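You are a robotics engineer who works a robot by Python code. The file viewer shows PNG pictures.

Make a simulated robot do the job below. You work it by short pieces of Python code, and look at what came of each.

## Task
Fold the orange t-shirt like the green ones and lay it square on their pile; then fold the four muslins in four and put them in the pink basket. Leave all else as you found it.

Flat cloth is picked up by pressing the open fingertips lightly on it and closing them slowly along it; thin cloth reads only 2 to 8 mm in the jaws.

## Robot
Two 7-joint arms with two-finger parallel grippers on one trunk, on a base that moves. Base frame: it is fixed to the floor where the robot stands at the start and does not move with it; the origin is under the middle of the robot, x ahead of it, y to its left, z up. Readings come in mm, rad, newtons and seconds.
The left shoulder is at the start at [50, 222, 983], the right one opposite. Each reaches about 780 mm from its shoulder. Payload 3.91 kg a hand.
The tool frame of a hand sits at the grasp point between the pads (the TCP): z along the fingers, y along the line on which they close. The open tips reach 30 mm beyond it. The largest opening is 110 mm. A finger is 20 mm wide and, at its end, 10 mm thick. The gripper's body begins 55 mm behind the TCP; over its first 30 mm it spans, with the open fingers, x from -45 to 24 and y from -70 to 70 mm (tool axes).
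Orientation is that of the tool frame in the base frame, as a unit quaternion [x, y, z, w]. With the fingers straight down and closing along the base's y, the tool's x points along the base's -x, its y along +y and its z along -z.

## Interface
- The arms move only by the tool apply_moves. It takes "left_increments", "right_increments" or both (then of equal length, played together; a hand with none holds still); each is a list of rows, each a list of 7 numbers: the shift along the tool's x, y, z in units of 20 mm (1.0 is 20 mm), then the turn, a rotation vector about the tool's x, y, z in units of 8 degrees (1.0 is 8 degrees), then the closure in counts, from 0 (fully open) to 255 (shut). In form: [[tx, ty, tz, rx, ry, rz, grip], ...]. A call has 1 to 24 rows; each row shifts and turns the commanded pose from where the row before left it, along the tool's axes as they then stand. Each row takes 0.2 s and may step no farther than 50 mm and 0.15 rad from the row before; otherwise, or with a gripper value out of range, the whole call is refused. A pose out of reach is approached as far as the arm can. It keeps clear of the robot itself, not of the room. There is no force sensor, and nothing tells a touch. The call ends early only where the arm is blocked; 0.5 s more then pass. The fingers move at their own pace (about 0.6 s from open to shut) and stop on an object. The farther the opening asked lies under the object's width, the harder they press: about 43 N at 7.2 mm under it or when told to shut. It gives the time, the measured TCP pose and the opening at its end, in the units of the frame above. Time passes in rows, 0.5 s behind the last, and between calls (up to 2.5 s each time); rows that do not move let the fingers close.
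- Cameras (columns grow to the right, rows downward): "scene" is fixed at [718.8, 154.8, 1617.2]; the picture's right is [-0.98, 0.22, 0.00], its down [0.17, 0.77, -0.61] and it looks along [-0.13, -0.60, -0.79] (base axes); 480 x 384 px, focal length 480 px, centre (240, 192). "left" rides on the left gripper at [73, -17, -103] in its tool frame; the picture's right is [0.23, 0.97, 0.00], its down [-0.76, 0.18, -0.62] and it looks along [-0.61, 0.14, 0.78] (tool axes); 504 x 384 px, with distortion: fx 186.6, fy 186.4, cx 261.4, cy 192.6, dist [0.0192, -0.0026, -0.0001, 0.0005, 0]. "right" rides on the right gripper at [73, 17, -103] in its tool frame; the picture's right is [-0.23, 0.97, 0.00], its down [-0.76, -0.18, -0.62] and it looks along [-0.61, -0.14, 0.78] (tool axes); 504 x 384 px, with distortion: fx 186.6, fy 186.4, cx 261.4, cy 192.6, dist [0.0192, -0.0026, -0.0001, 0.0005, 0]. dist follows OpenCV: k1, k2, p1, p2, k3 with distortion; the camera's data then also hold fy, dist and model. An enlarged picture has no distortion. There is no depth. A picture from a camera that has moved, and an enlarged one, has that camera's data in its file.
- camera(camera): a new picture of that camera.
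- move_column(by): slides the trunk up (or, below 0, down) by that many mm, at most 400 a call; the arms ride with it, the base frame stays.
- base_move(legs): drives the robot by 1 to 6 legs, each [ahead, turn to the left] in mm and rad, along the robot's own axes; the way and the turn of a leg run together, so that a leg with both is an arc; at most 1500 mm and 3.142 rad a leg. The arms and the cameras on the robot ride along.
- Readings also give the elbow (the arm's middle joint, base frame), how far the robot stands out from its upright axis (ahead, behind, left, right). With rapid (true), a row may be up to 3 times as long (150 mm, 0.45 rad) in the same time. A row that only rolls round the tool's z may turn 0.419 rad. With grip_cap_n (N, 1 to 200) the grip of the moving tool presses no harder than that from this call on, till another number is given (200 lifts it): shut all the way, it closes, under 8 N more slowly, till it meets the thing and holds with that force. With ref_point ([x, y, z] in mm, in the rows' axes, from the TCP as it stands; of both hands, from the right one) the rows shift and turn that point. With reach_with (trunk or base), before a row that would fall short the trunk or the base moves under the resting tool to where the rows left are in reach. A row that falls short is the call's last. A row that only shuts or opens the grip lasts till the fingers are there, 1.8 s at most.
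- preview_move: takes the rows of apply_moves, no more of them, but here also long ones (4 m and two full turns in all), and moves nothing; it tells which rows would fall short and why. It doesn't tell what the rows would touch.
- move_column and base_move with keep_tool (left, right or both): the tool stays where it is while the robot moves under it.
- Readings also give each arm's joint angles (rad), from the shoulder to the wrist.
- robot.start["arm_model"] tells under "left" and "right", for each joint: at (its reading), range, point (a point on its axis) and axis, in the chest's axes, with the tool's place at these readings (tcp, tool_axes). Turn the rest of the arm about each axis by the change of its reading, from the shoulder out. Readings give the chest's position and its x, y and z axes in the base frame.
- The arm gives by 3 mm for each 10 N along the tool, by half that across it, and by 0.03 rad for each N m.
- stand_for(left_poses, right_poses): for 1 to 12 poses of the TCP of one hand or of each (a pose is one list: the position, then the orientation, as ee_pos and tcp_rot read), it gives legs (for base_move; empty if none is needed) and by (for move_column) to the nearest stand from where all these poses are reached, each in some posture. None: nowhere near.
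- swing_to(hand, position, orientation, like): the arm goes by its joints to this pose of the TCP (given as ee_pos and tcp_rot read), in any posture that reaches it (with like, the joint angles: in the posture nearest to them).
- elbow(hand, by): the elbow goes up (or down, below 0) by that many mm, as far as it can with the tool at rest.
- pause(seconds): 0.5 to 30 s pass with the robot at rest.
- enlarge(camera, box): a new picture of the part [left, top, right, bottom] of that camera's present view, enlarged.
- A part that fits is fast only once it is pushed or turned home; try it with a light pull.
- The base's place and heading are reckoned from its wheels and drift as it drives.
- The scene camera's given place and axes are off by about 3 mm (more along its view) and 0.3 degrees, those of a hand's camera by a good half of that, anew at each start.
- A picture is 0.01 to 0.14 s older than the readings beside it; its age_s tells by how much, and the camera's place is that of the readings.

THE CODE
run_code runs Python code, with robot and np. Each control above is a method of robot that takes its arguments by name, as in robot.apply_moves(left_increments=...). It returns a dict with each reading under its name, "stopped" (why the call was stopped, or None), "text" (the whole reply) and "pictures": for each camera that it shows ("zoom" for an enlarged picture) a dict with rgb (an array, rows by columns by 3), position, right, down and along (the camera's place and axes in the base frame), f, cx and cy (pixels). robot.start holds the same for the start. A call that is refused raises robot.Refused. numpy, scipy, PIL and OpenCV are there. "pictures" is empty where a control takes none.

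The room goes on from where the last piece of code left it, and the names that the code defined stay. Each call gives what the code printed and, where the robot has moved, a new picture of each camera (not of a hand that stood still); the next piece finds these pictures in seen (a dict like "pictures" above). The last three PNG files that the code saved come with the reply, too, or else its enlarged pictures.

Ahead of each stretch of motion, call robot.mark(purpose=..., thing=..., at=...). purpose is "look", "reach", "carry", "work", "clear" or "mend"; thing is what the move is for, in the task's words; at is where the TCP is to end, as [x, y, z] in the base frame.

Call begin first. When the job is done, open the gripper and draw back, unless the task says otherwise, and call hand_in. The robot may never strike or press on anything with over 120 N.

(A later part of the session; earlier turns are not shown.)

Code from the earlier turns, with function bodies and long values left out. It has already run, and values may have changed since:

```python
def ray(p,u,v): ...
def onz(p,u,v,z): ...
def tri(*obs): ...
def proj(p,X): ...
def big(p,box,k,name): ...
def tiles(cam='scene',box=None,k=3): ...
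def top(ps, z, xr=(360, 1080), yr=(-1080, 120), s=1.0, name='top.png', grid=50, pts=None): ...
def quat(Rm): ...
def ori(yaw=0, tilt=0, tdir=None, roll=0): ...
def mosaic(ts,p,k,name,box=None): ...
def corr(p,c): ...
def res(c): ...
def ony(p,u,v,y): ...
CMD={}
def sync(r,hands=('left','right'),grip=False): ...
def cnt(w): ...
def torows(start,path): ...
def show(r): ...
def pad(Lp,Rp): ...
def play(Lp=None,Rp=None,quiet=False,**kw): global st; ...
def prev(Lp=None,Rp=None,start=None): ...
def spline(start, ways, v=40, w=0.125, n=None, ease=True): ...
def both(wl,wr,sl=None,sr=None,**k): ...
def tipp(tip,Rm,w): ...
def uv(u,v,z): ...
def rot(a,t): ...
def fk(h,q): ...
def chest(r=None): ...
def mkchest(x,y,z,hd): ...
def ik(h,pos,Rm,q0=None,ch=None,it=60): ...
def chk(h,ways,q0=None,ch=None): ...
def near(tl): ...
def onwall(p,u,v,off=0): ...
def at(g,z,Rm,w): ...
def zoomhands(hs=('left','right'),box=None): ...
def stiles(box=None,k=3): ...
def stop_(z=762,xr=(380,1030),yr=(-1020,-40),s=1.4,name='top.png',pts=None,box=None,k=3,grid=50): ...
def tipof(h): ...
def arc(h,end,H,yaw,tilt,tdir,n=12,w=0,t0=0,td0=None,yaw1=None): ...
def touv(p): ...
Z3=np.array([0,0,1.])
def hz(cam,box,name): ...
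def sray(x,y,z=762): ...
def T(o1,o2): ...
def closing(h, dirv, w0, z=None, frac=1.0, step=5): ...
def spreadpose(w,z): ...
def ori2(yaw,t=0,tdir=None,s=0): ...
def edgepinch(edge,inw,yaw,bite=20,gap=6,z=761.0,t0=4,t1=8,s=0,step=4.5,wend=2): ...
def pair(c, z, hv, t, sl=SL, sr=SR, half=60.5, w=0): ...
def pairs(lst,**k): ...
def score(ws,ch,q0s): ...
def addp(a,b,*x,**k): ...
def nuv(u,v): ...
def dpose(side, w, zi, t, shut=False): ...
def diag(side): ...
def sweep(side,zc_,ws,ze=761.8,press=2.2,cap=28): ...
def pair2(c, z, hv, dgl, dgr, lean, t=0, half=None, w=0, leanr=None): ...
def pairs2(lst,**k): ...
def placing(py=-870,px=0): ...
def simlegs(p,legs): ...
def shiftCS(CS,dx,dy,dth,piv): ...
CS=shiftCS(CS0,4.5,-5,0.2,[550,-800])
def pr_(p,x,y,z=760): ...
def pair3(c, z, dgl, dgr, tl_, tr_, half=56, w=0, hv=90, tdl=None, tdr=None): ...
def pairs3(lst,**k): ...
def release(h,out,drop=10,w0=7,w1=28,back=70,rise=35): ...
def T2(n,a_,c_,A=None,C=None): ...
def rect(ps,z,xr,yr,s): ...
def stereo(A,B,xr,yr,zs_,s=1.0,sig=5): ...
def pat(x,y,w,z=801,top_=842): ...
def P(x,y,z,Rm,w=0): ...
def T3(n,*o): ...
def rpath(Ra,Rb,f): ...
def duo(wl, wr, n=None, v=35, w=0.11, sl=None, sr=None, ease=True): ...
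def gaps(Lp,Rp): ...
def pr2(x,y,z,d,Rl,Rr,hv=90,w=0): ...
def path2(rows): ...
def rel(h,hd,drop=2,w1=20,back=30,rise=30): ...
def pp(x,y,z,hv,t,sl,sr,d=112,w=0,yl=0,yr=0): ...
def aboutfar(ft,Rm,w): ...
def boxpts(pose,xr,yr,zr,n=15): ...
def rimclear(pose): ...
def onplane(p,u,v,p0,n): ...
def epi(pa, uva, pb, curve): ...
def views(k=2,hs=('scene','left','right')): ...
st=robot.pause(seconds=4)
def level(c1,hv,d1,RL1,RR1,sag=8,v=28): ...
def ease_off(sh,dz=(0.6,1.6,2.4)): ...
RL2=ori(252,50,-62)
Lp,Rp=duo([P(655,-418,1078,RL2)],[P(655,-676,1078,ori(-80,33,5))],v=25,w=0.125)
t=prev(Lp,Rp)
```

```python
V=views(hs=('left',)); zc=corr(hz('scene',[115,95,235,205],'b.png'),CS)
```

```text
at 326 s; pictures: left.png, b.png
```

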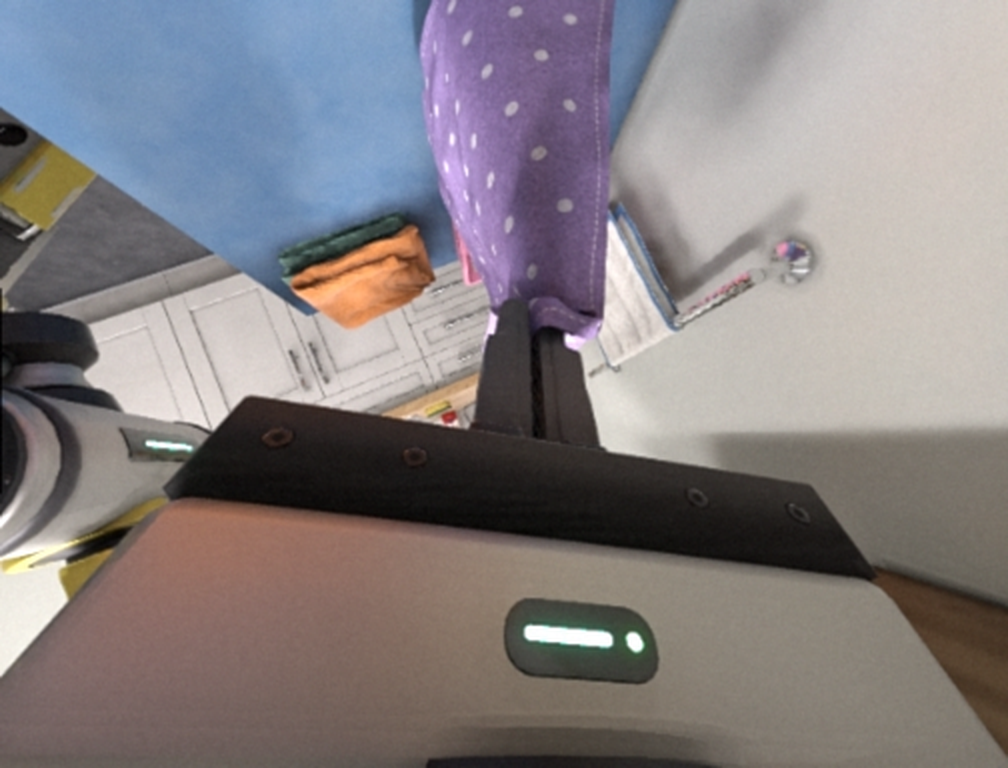

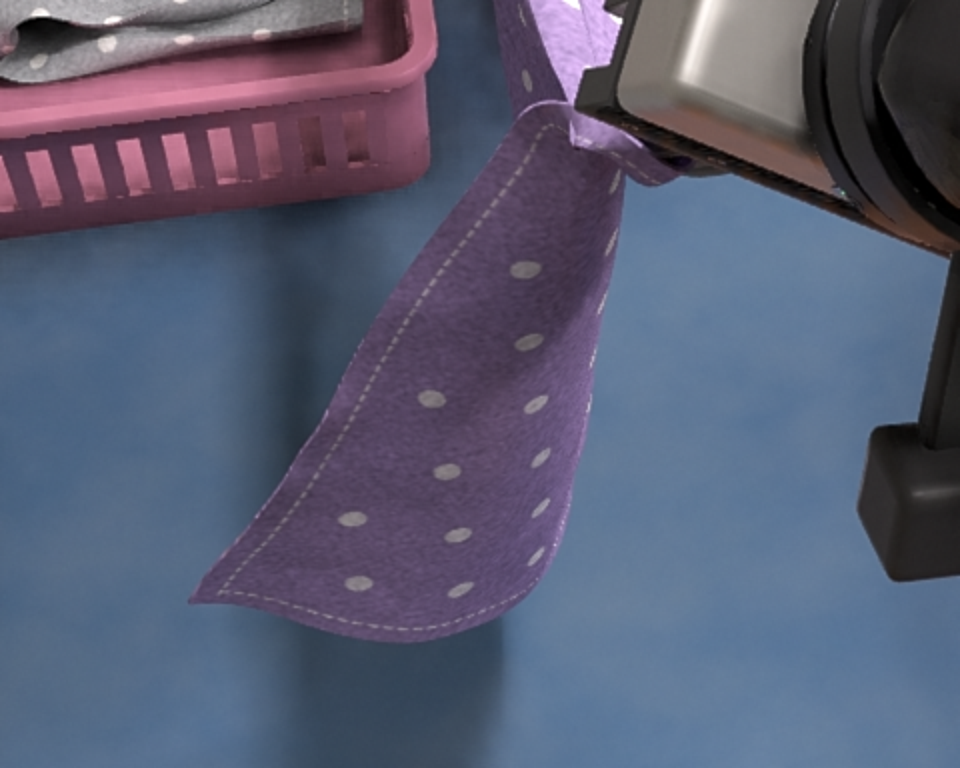

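```python
Lv=V['left']
for a_,b_ in (((525,270),(532,271)),((528,342),(565,206)),((525,270),(565,206)),((528,342),(538,153)),((431,399),(569,106)),((536,404),(511,108)),((446,472),(541,55)),((352,519),(570,19)),((457,536),(515,12)),((541,457),(487,71)),((541,508),(467,37))):
    T3(str(a_),(zc,a_),(Lv,b_))
for z in (800,820,840,860): print(z,onz(zc,188/2,602/2,z),onz(zc,420/2,640/2,z),onz(zc,560/2,550/2,z))
```

```text
(525, 270) [ 682.3 -427.8 1045.2] [14.5, 14.5]
(528, 342) [ 692.3 -409.4 1035.4] [6.8, 6.8]
(525, 270) [ 694.3 -427.8 1032.4] [0.7, 0.7]
(528, 342) [ 695.7 -432.6 1002. ] [1.0, 1.0]
(431, 399) [ 721.7 -436.3  982.6] [1.1, 1.1]
(536, 404) [ 695.6 -437.8  972.8] [1.3, 1.3]
(446, 472) [ 721.  -437.4  952.3] [1.4, 1.4]
(352, 519) [ 747.5 -443.3  932.8] [1.6, 1.6]
(457, 536) [ 720.8 -440.8  922.5] [1.3, 1.3]
(541, 457) [ 695.7 -444.8  944.2] [1.4, 1.4]
(541, 508) [ 697.1 -452.3  914.9] [1.4, 1.4]
800 [ 806.7 -538.1  800. ] [ 737.6 -508.   800. ] [ 690.  -534.8  800. ]
820 [ 804.5 -521.3  820. ] [ 737.2 -491.8  820. ] [ 690.7 -518.   820. ]
840 [ 802.4 -504.4  840. ] [ 736.7 -475.7  840. ] [ 691.5 -501.2  840. ]
860 [ 800.2 -487.5  860. ] [ 736.3 -459.5  860. ] [ 692.2 -484.4  860. ]
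at 326 s; pictures: none, as the robot has not moved
```

```python
RL3=ori(288,48,-58);RR3=ori(-82,58,5)
Lp,Rp=duo([P(655,-428,1084,RL3)],[P(655,-664,1084,RR3)],v=25,w=0.135)
chk('left',Lp[-1:],st['left_joint angles']);chk('right',Rp[-1:],st['right_joint angles'])
t=prev(Lp,Rp);print(len(Rp),t)
if 'short' not in t:
    robot.mark(purpose='mend',thing='purple muslin',at=[float(v) for v in Lp[-1][0]])
    play(Lp,Rp)
```

```text
l [ 643. -409. 1104.] e0 a0 [2.28, 1.47, -1.42, 1.79, -1.0, 1.57, 2.68] [ 406. -180. 1019.]
  r [ 630. -666. 1100.] e0 a0 [2.48, 0.14, -1.67, 1.79, -1.69, 1.22, -0.13] [ 386. -956. 1219.]
6 every row is in reach
left [ 643.4 -408.7 1102.5] err [ 0.2  0.4 -1.6] ang 0.4 w 1.9 q [2.33, 1.48, -1.48, 1.79, -0.99, 1.56, 2.67] elb [404.0, -179.0, 1018.0]
right [ 629.6 -665.4 1100.2] err [-0.1  0.8  0.3] ang 0.2 w 1.5 q [2.62, 0.12, -1.8, 1.78, -1.58, 1.09, -0.13] elb [358.0, -944.0, 1239.0]
t 327.6 chest [210.8, -665.9, 984.1] stopped None
at 328 s; pictures: scene, right, left
```

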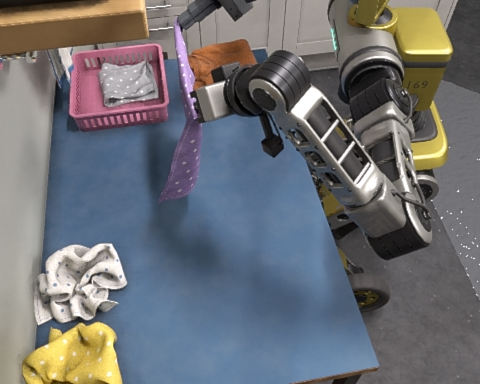

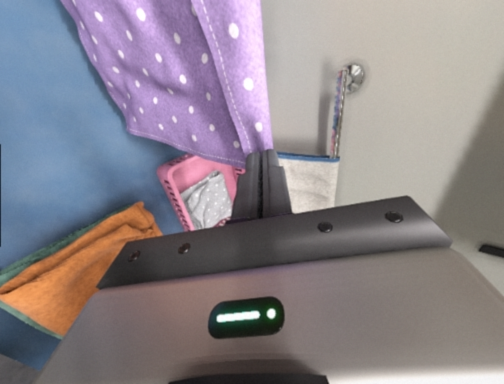

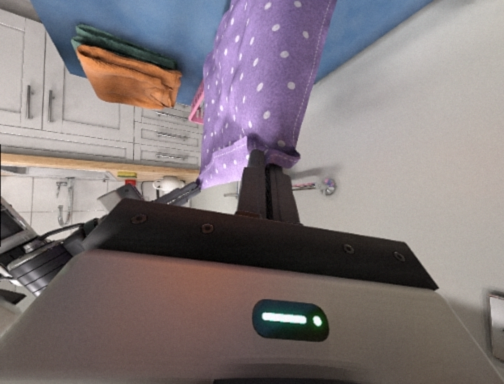

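```python
zc=corr(hz('scene',[100,10,300,230],'b.png'),CS); zl=hz('left',[140,20,400,218],'c.png'); za=hz('right',[100,0,360,198],'a.png')
```

```text
at 329 s; pictures: b.png, c.png, a.png
```

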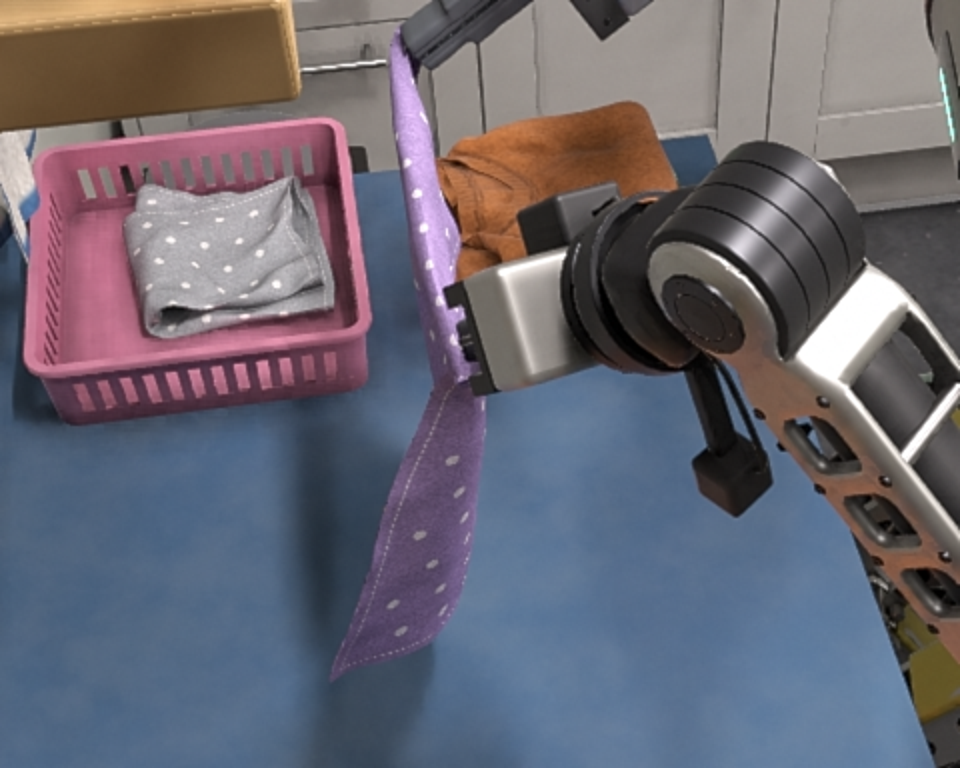

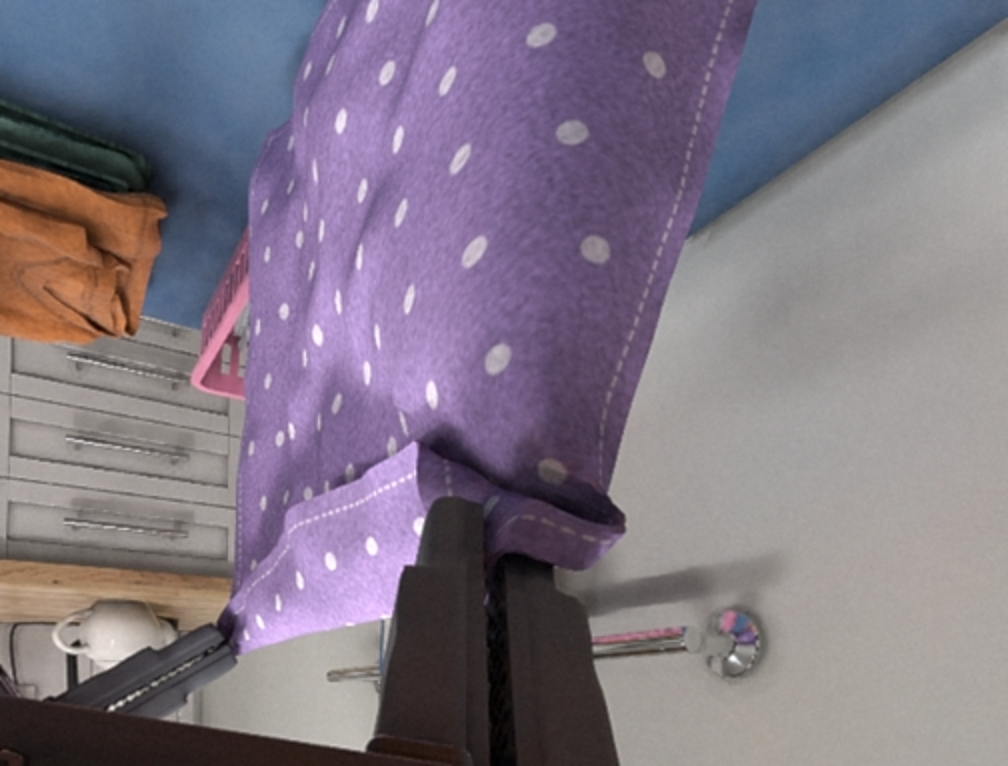

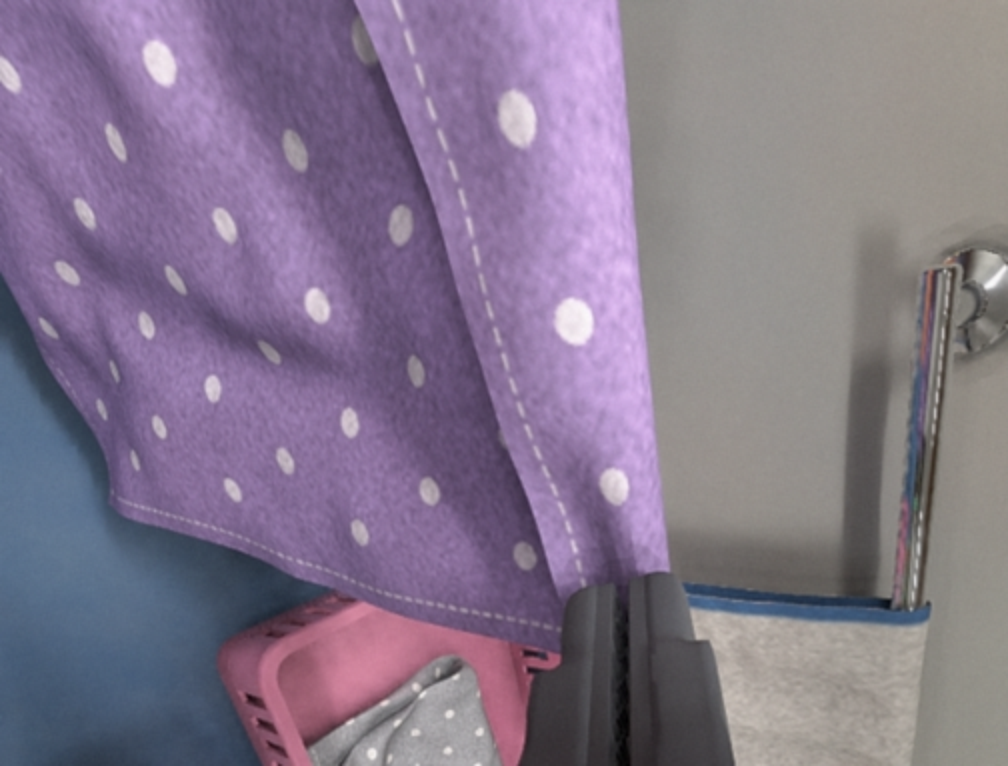

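```python
zl=hz('left',[215,115,315,191],'c.png'); zc=corr(hz('scene',[170,85,230,133],'b.png'),CS)
```

```text
at 329 s; pictures: c.png, b.png
```

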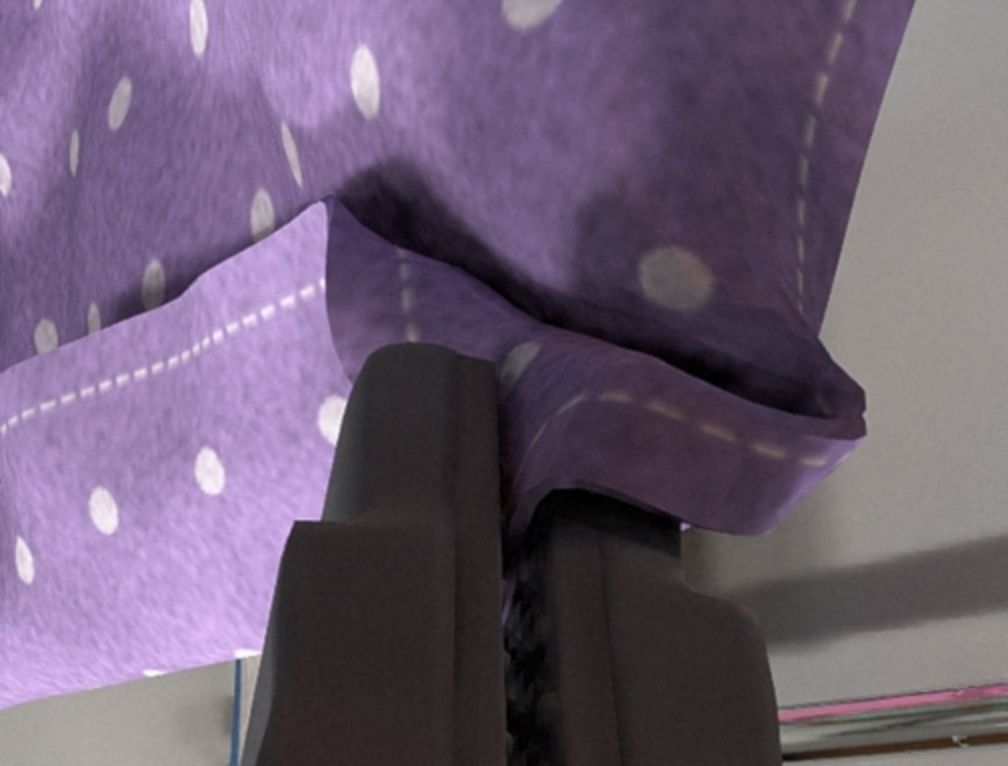

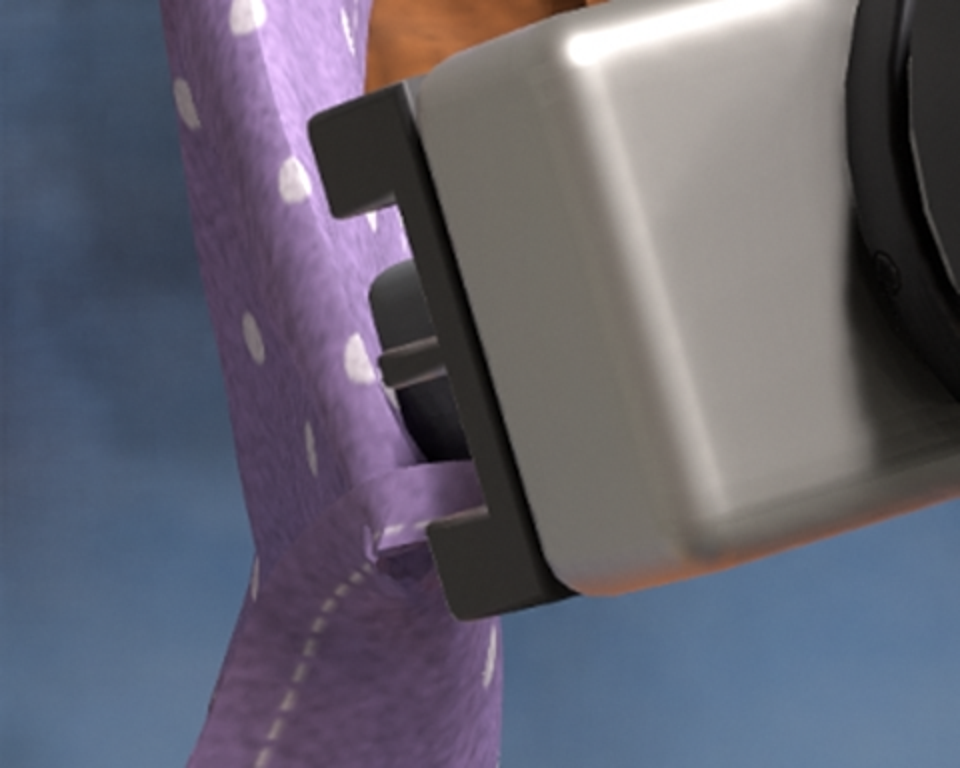

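```python
zc=corr(hz('scene',[130,100,250,220],'b.png'),CS); V=views(hs=('left','right'))
```

```text
at 329 s; pictures: b.png, left.png, right.png
```

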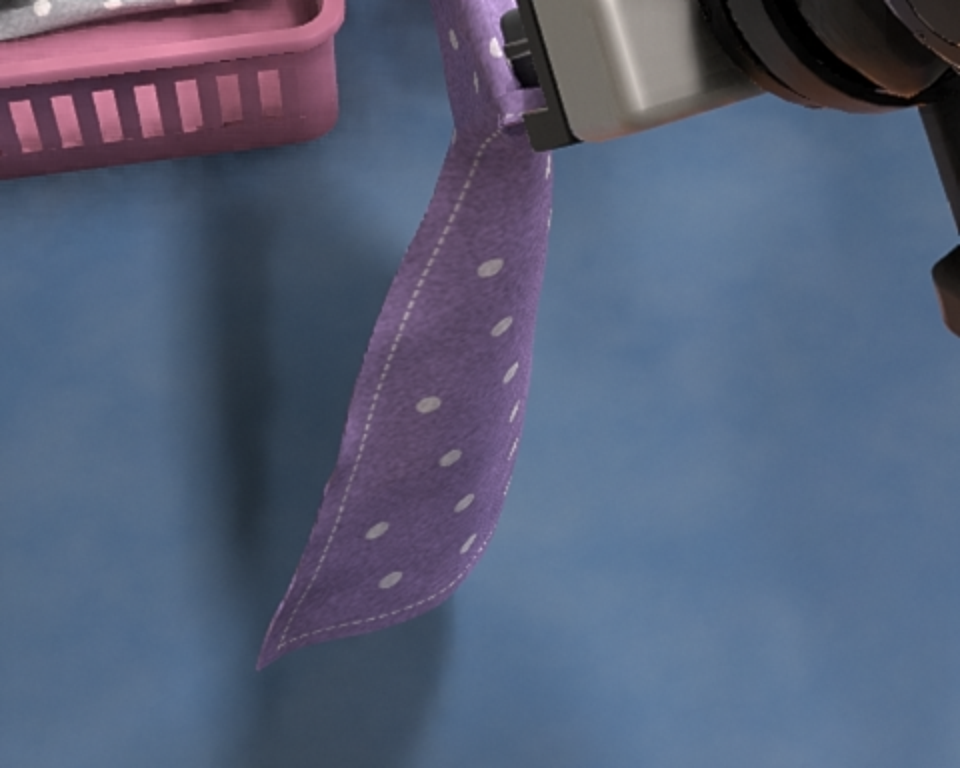

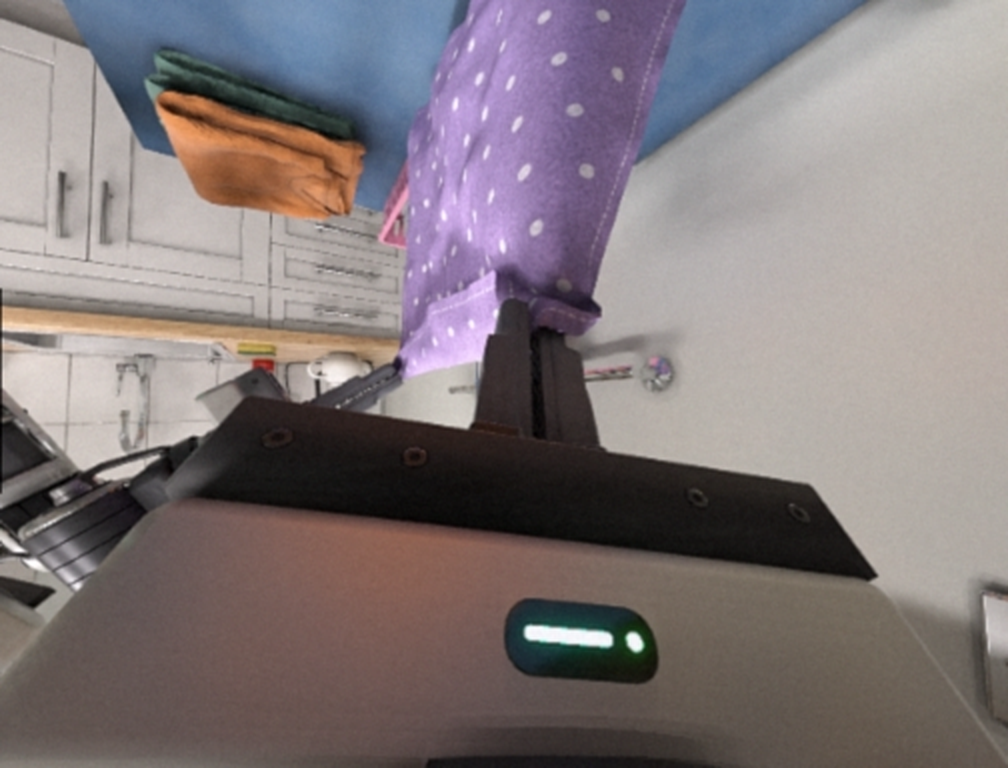

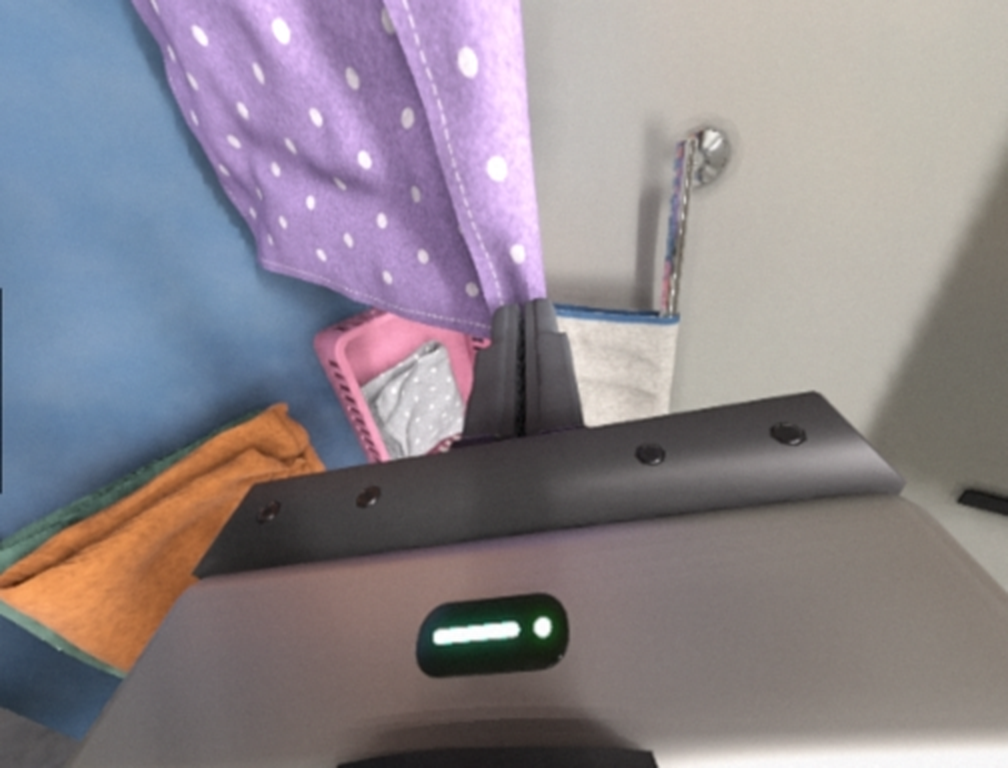

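```python
print(T3('C',(V['right'],(263,268)),(V['left'],(410,128))))
ks=[pr2(590,-520,1040,237,ori(288,46,-58),ori(-82,46,6)),pr2(635,-535,1000,238,ori(286,45,-56),ori(-82,45,6)),pr2(715,-550,950,240,ori(282,42,-52),ori(-82,43,6)),pr2(790,-552,895,242,ori(276,38,-46),ori(-82,40,6))]
Lp,Rp=duo([k[0] for k in ks],[k[1] for k in ks],v=24)
t=prev(Lp,Rp);print(len(Rp),t)
if 'short' not in t:
    robot.mark(purpose='work',thing='purple muslin',at=[float(v) for v in Rp[-1][0]])
    play(Lp,Rp)
    zc=corr(hz('scene',[100,70,300,270],'b.png'),CS)
```

```text
C [ 668.4 -658.4  843.1] [0.9, 0.9]
[ 668.4 -658.4  843.1]
15 every row is in reach
left [ 777.4 -419.2  915.6] err [ 0.2 -1.5 -3. ] ang 0.4 w 1.9 q [2.09, 1.34, -1.91, 1.7, -1.26, 1.07, 2.21] elb [446.0, -198.0, 1020.0]
right [ 770.9 -673.5  917.6] err [ 0.1  1.5 -0.4] ang 0.4 w 1.5 q [1.89, -0.02, -1.73, 1.3, -1.84, 1.13, -0.48] elb [493.0, -930.0, 1074.0]
t 333.6 chest [210.9, -665.9, 983.7] stopped None
at 334 s; pictures: scene, right, left, b.png
```

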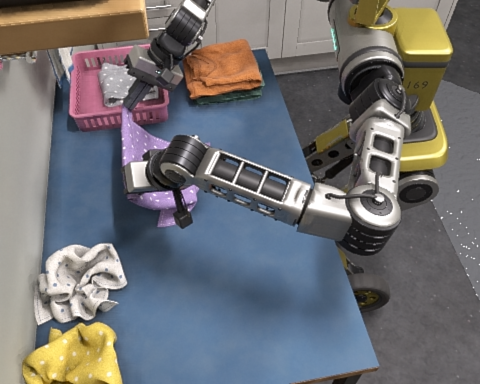

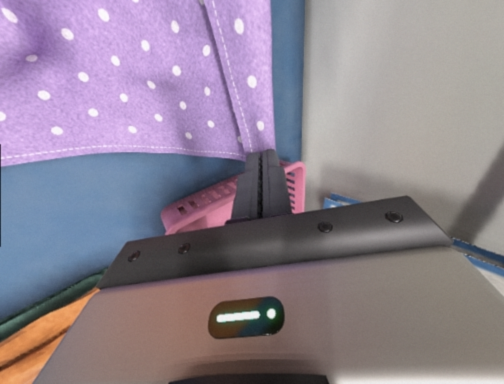

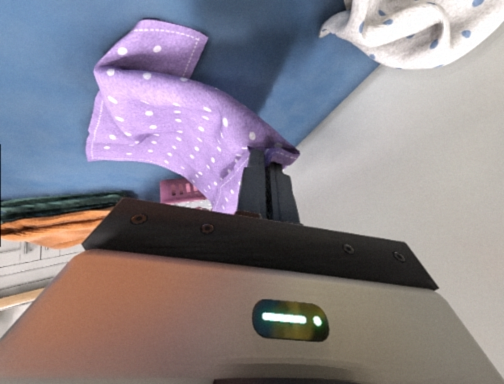

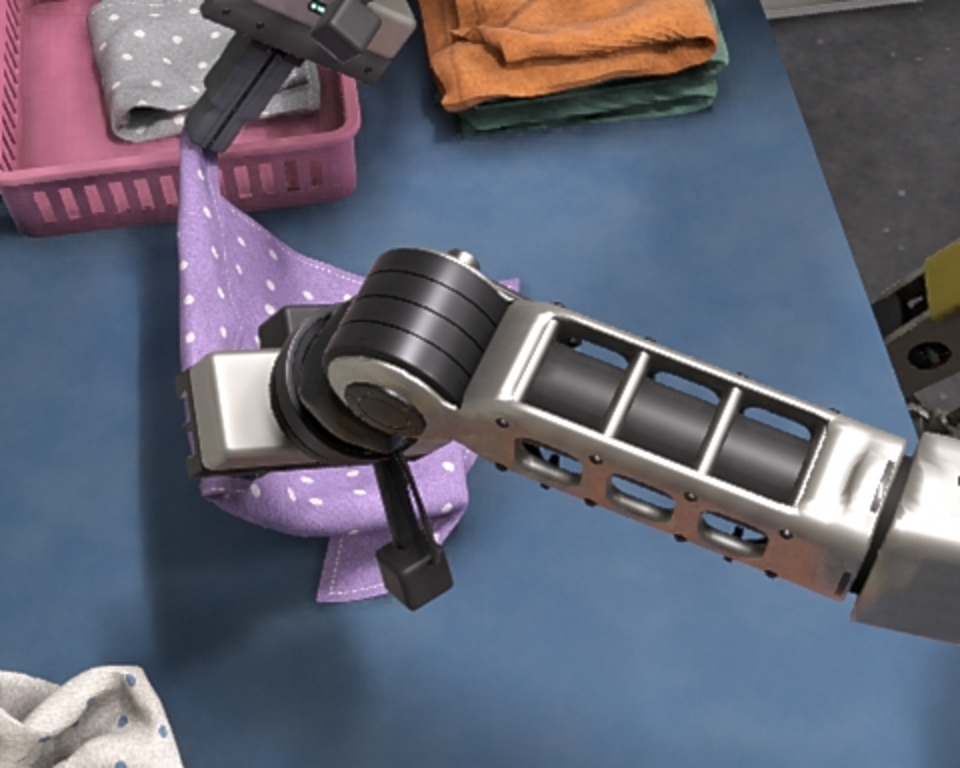

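```python
zl=hz('left',[60,0,320,198],'c.png')
top([zl],765,xr=(560,860),yr=(-740,-360),s=2.4,name='top.png');
```

```text
at 334 s; pictures: c.png, top.png
```

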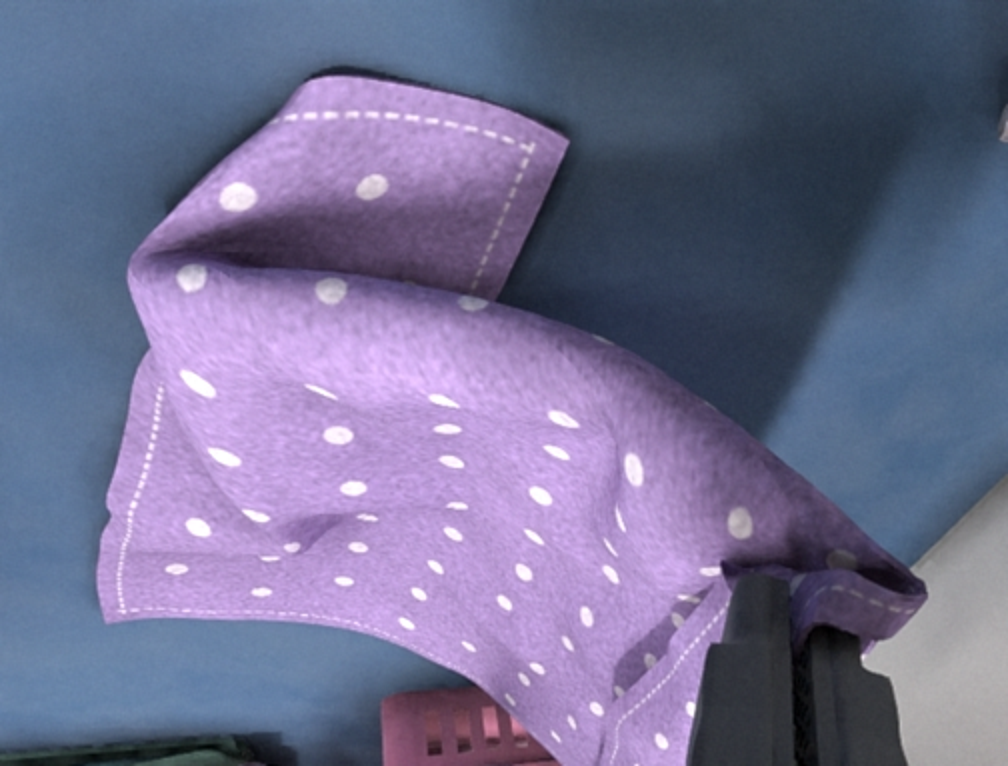

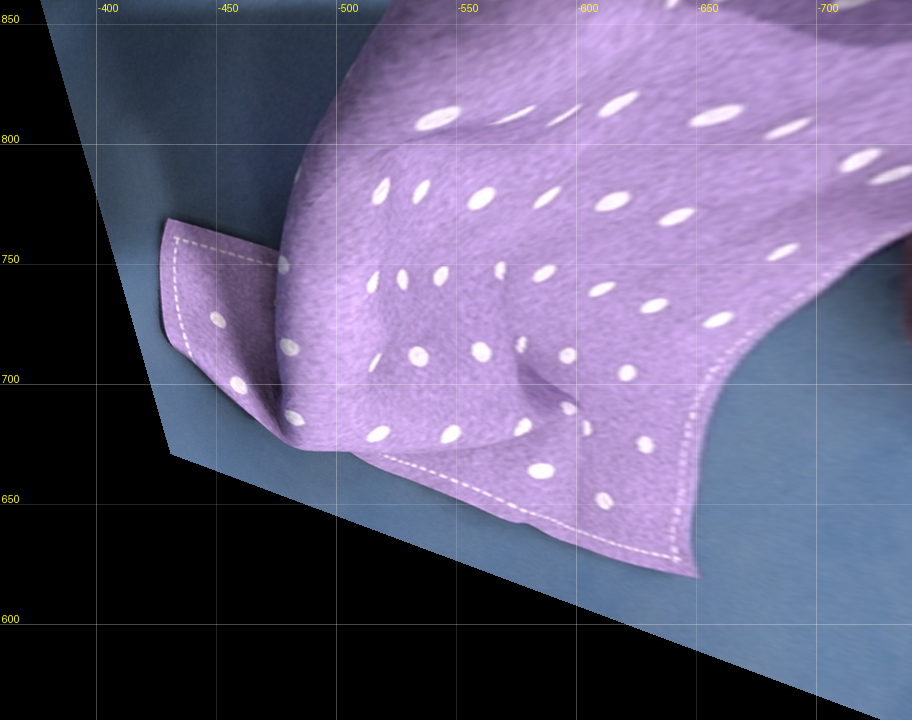

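```python
ks=[pr2(800,-556,965,240,ori(282,42,-48),ori(-82,44,6)),pr2(805,-562,1040,238,ori(286,45,-50),ori(-82,46,6)),pr2(760,-566,985,238,ori(284,42,-54),ori(-82,42,6)),
    pr2(690,-568,900,240,ori(276,36,-62),ori(-82,34,8)),pr2(630,-568,825,243,ori(266,30,-72),ori(-82,26,12)),pr2(588,-568,774,245,ori(256,26,-78),ori(-82,20,18))]
print(score(ks,chest(),[st['left_joint angles'],st['right_joint angles']]))
Lp,Rp=duo([k[0] for k in ks],[k[1] for k in ks],v=28)
t=prev(Lp,Rp);print(len(Rp),t)
if 'short' not in t:
    robot.mark(purpose='mend',thing='purple muslin',at=[float(v) for v in Rp[-1][0]])
    play(Lp,Rp)
    zc=corr(hz('scene',[90,90,290,250],'b.png'),CS); zl=hz('left',[170,0,430,198],'c.png')
```

```text
l 0/q7:0.70 0/q7:0.62 0/q7:0.58 0/q4:0.55 0/q4:0.36 0/q4:0.24 | r 0/q2:0.38 0/q2:0.36 0/q2:0.46 0/q2:0.55 0/q2:0.58 0/q4:0.53
19 every row is in reach
left [ 584.4 -434.   799. ] err [-0.9 -1.4 -2. ] ang 0.7 w 1.9 q [2.0, 1.74, -2.03, 2.28, -1.37, 1.22, 2.05] elb [346.0, -165.0, 963.0]
right [ 577.9 -692.4  801.8] err [-0.3  1.3 -0.4] ang 0.2 w 1.5 q [1.81, 0.18, -1.8, 1.98, -1.77, 1.21, -0.07] elb [486.0, -991.0, 1051.0]
t 338.0 chest [210.8, -665.9, 984.5] stopped None
at 338 s; pictures: scene, right, left, b.png, c.png
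```

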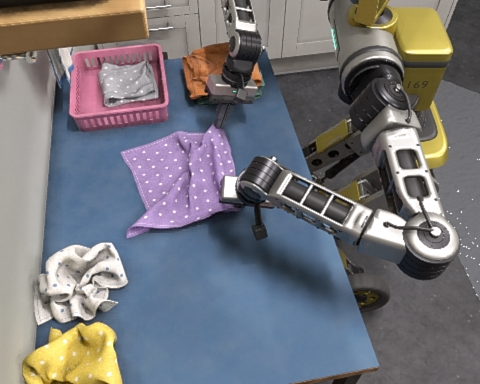

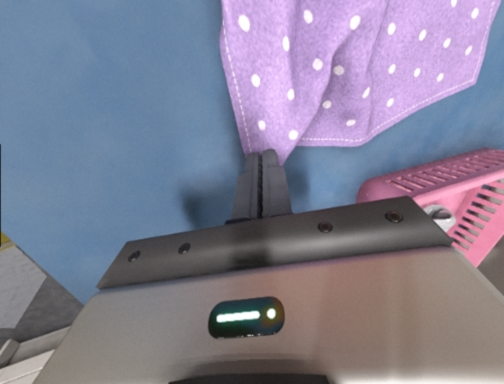

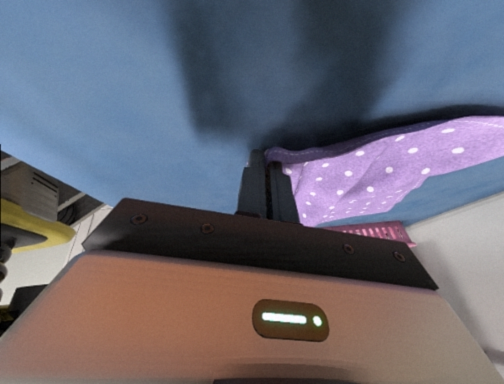

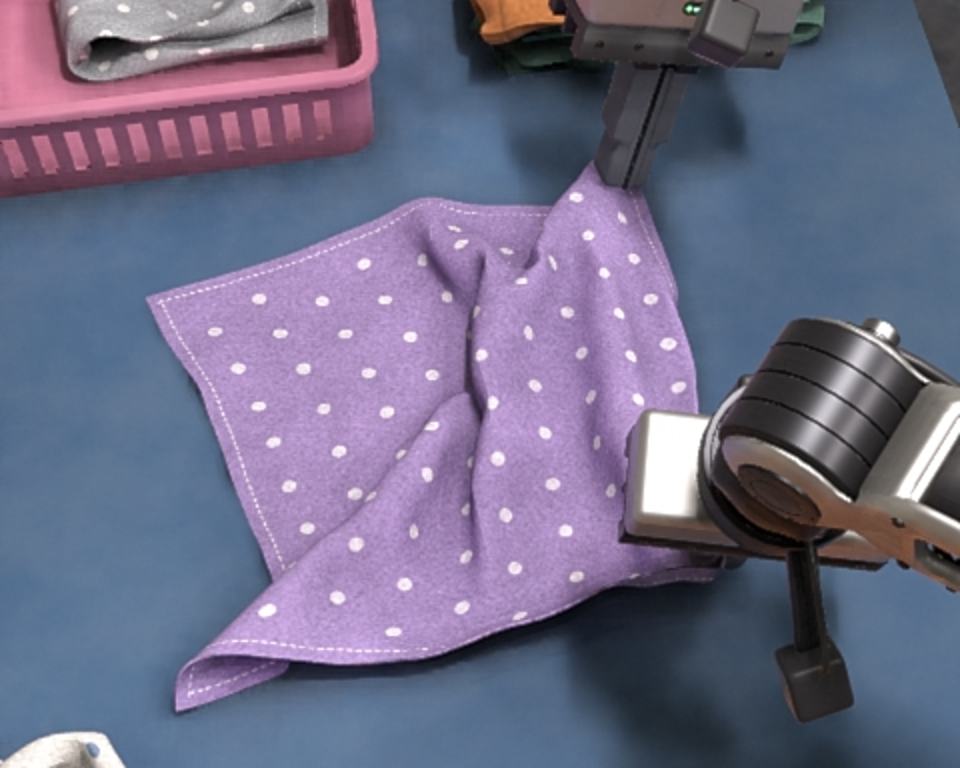

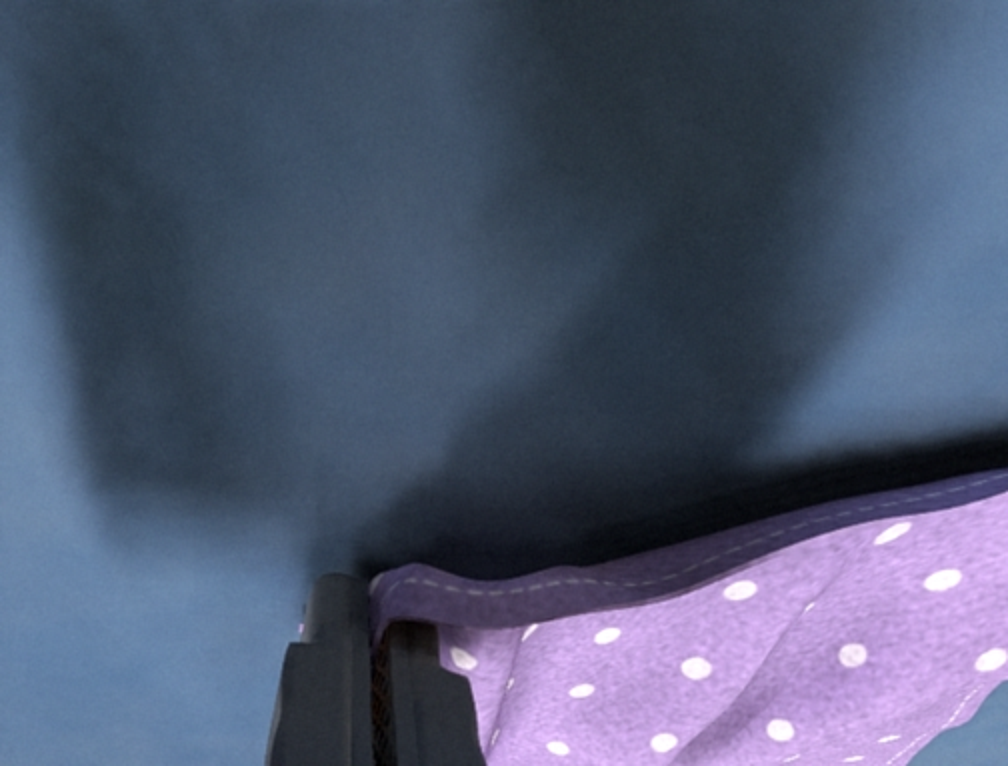

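```python
def rel2(h,out,w1=28,back=14,rise=34,drop=2):
    p,Rm,_=CMD[h];t=tipof(h)-Z3*drop;y=Rm[:,1]*np.sign(Rm[2,1]);o=np.array([np.cos(np.radians(out)),np.sin(np.radians(out)),0]);k=abs(y[2])
    Pp=[tipp(t+Z3*k*(w-2)/2+o*d,Rm,w) for w,d in ((12,2),(w1,5))];t=t+Z3*k*(w1-2)/2+o*5
    for f in (0.2,0.55,1.0): Pp.append(tipp(t+o*back*f+Z3*rise*f**1.3,Rm,w1))
    return Pp
La=rel2('left',120,w1=30);Ra=rel2('right',200,w1=30)
robot.mark(purpose='mend',thing='purple muslin',at=[float(v) for v in La[-1][0]])
play(La,Ra)
zc=corr(hz('scene',[110,90,290,250],'b.png'),CS); zl=hz('left',[190,100,390,252],'c.png'); za=hz('right',[170,60,370,212],'a.png')
```

```text
left [ 575.7 -417.1  834. ] err [-0.1 -0.9 -1.7] ang 0.4 w 29.9 q [2.04, 1.8, -1.9, 2.28, -1.29, 1.37, 2.03] elb [331.0, -164.0, 956.0]
right [ 560.  -699.3  838.5] err [-0.4  0.9 -0.4] ang 0.1 w 30.5 q [1.88, 0.23, -1.72, 2.06, -1.68, 1.26, -0.06] elb [475.0, -1002.0, 1072.0]
t 339.6 chest [211.0, -665.9, 984.5] stopped None
at 340 s; pictures: scene, right, left, b.png, c.png, a.png
```

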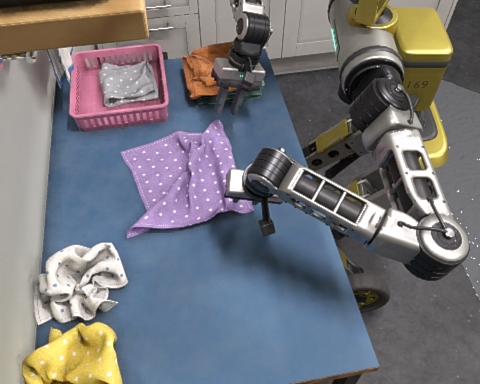

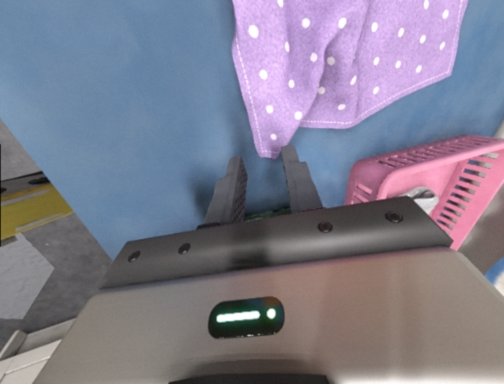

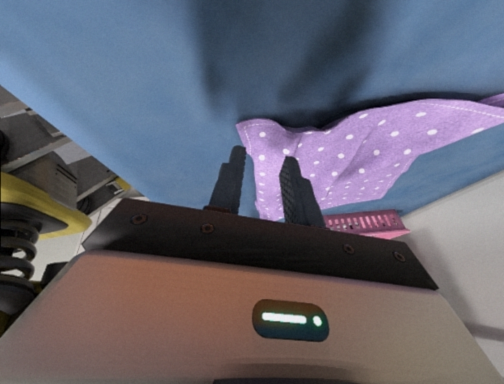

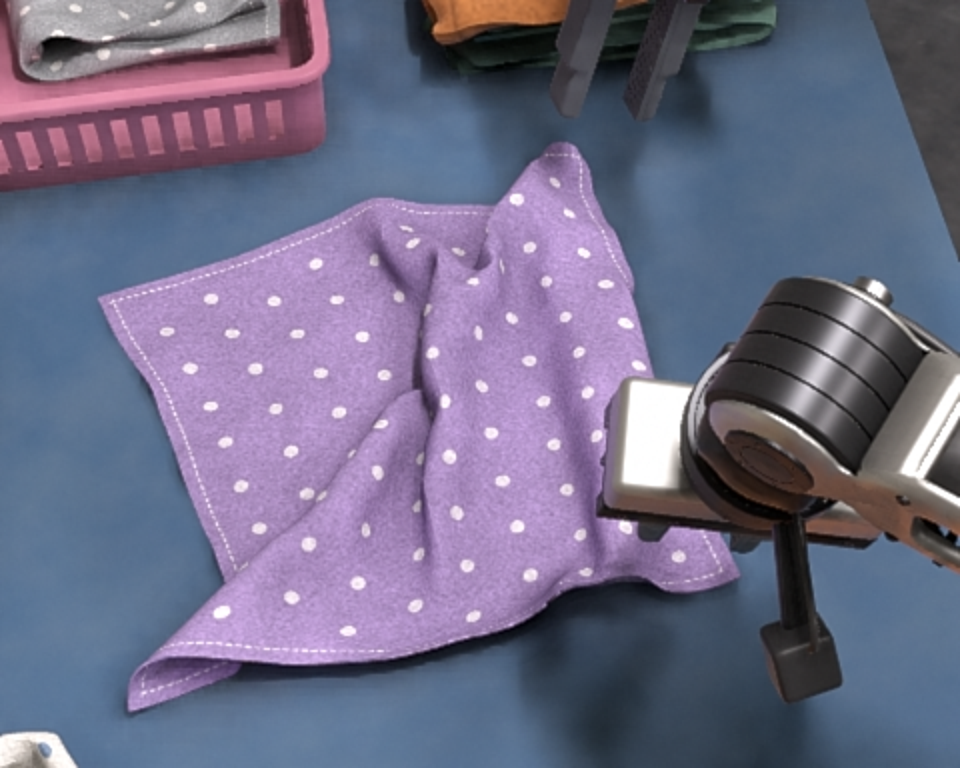

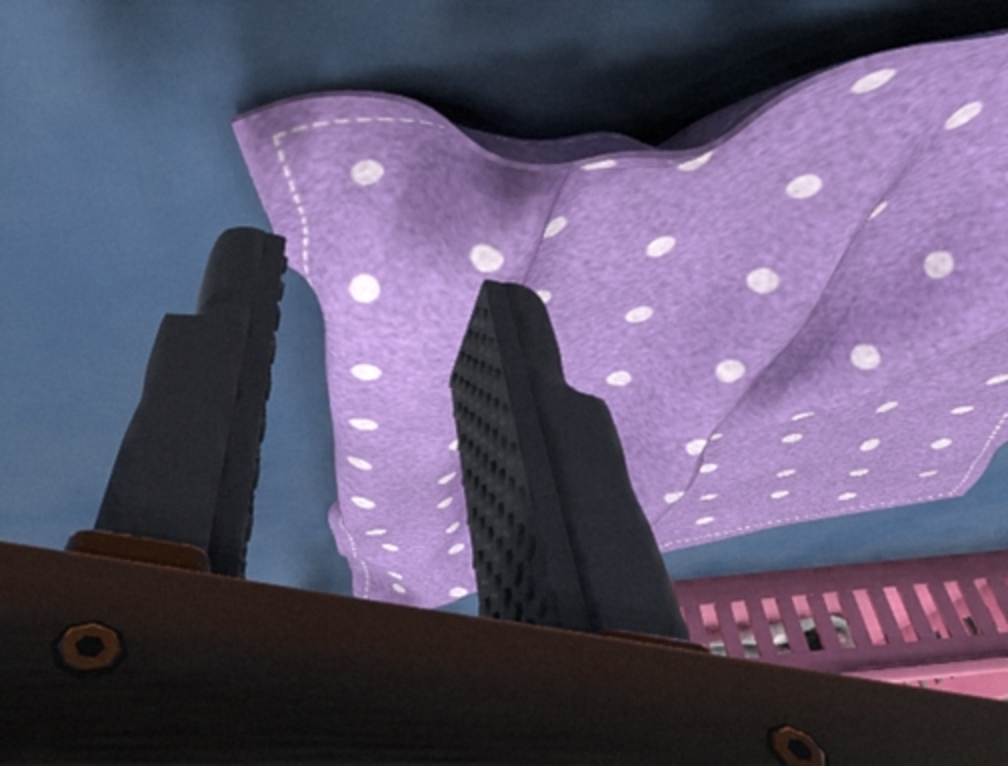

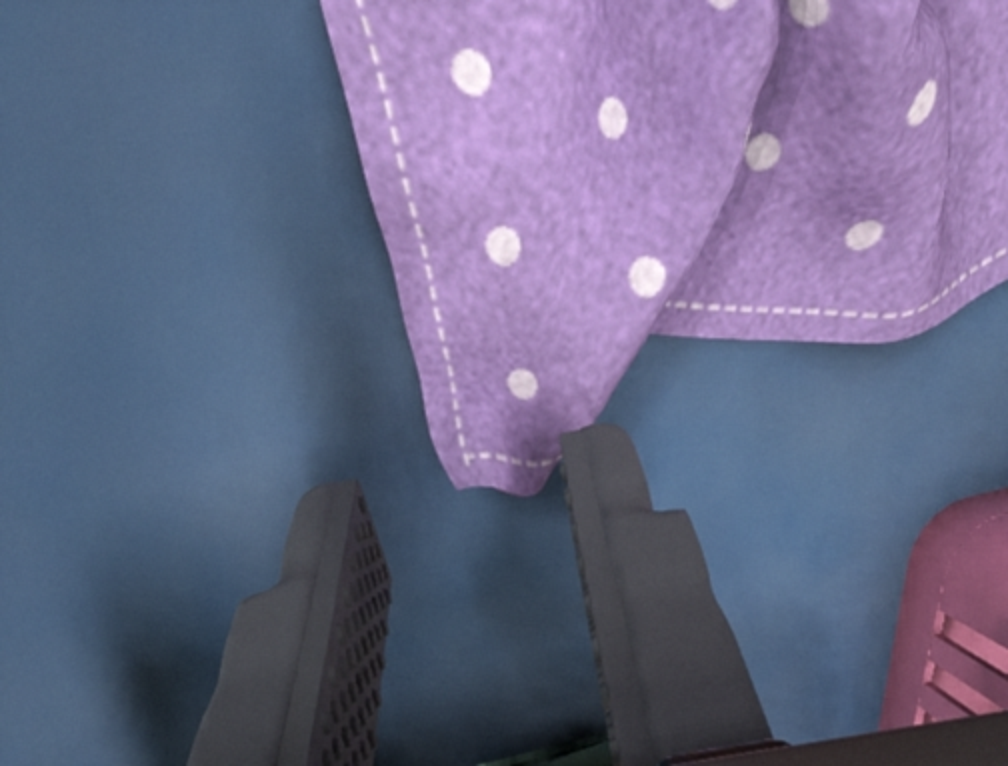

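```python
Aq=T3('A',(zl,(232,123)),(zc,(739,574)));T3('Adot',(zl,(367,172)),(zc,(679,556)))
T3('Dstitch',(za,(466,458)),(zc,(577,156)));T3('Ddot',(za,(522,384)),(zc,(555,182)));T3('Ddot2',(za,(503,245)),(zc,(570,213)));T3('Ddot3',(za,(647,276)),(zc,(517,199)));T3('Ddot4',(za,(471,72)),(zc,(585,252)))
zd=corr(hz('scene',[195,112,245,152],'b.png'),CS)
top([zc],764,xr=(520,880),yr=(-750,-380),s=2.4,name='top.png');
```

```text
A [ 557.7 -442.   752.1] [0.3, 0.3]
Adot [ 583.5 -454.4  756.2] [0.8, 0.8]
Dstitch [ 582.9 -701.3  775.5] [0.7, 0.7]
Ddot [ 597.1 -690.4  770.6] [0.2, 0.2]
Ddot2 [ 594.2 -664.1  773.7] [0.1, 0.1]
Ddot3 [ 619.4 -672.6  780.4] [0.3, 0.3]
Ddot4 [ 591.5 -637.5  772. ] [0.1, 0.1]
at 340 s; pictures: b.png, top.png
```

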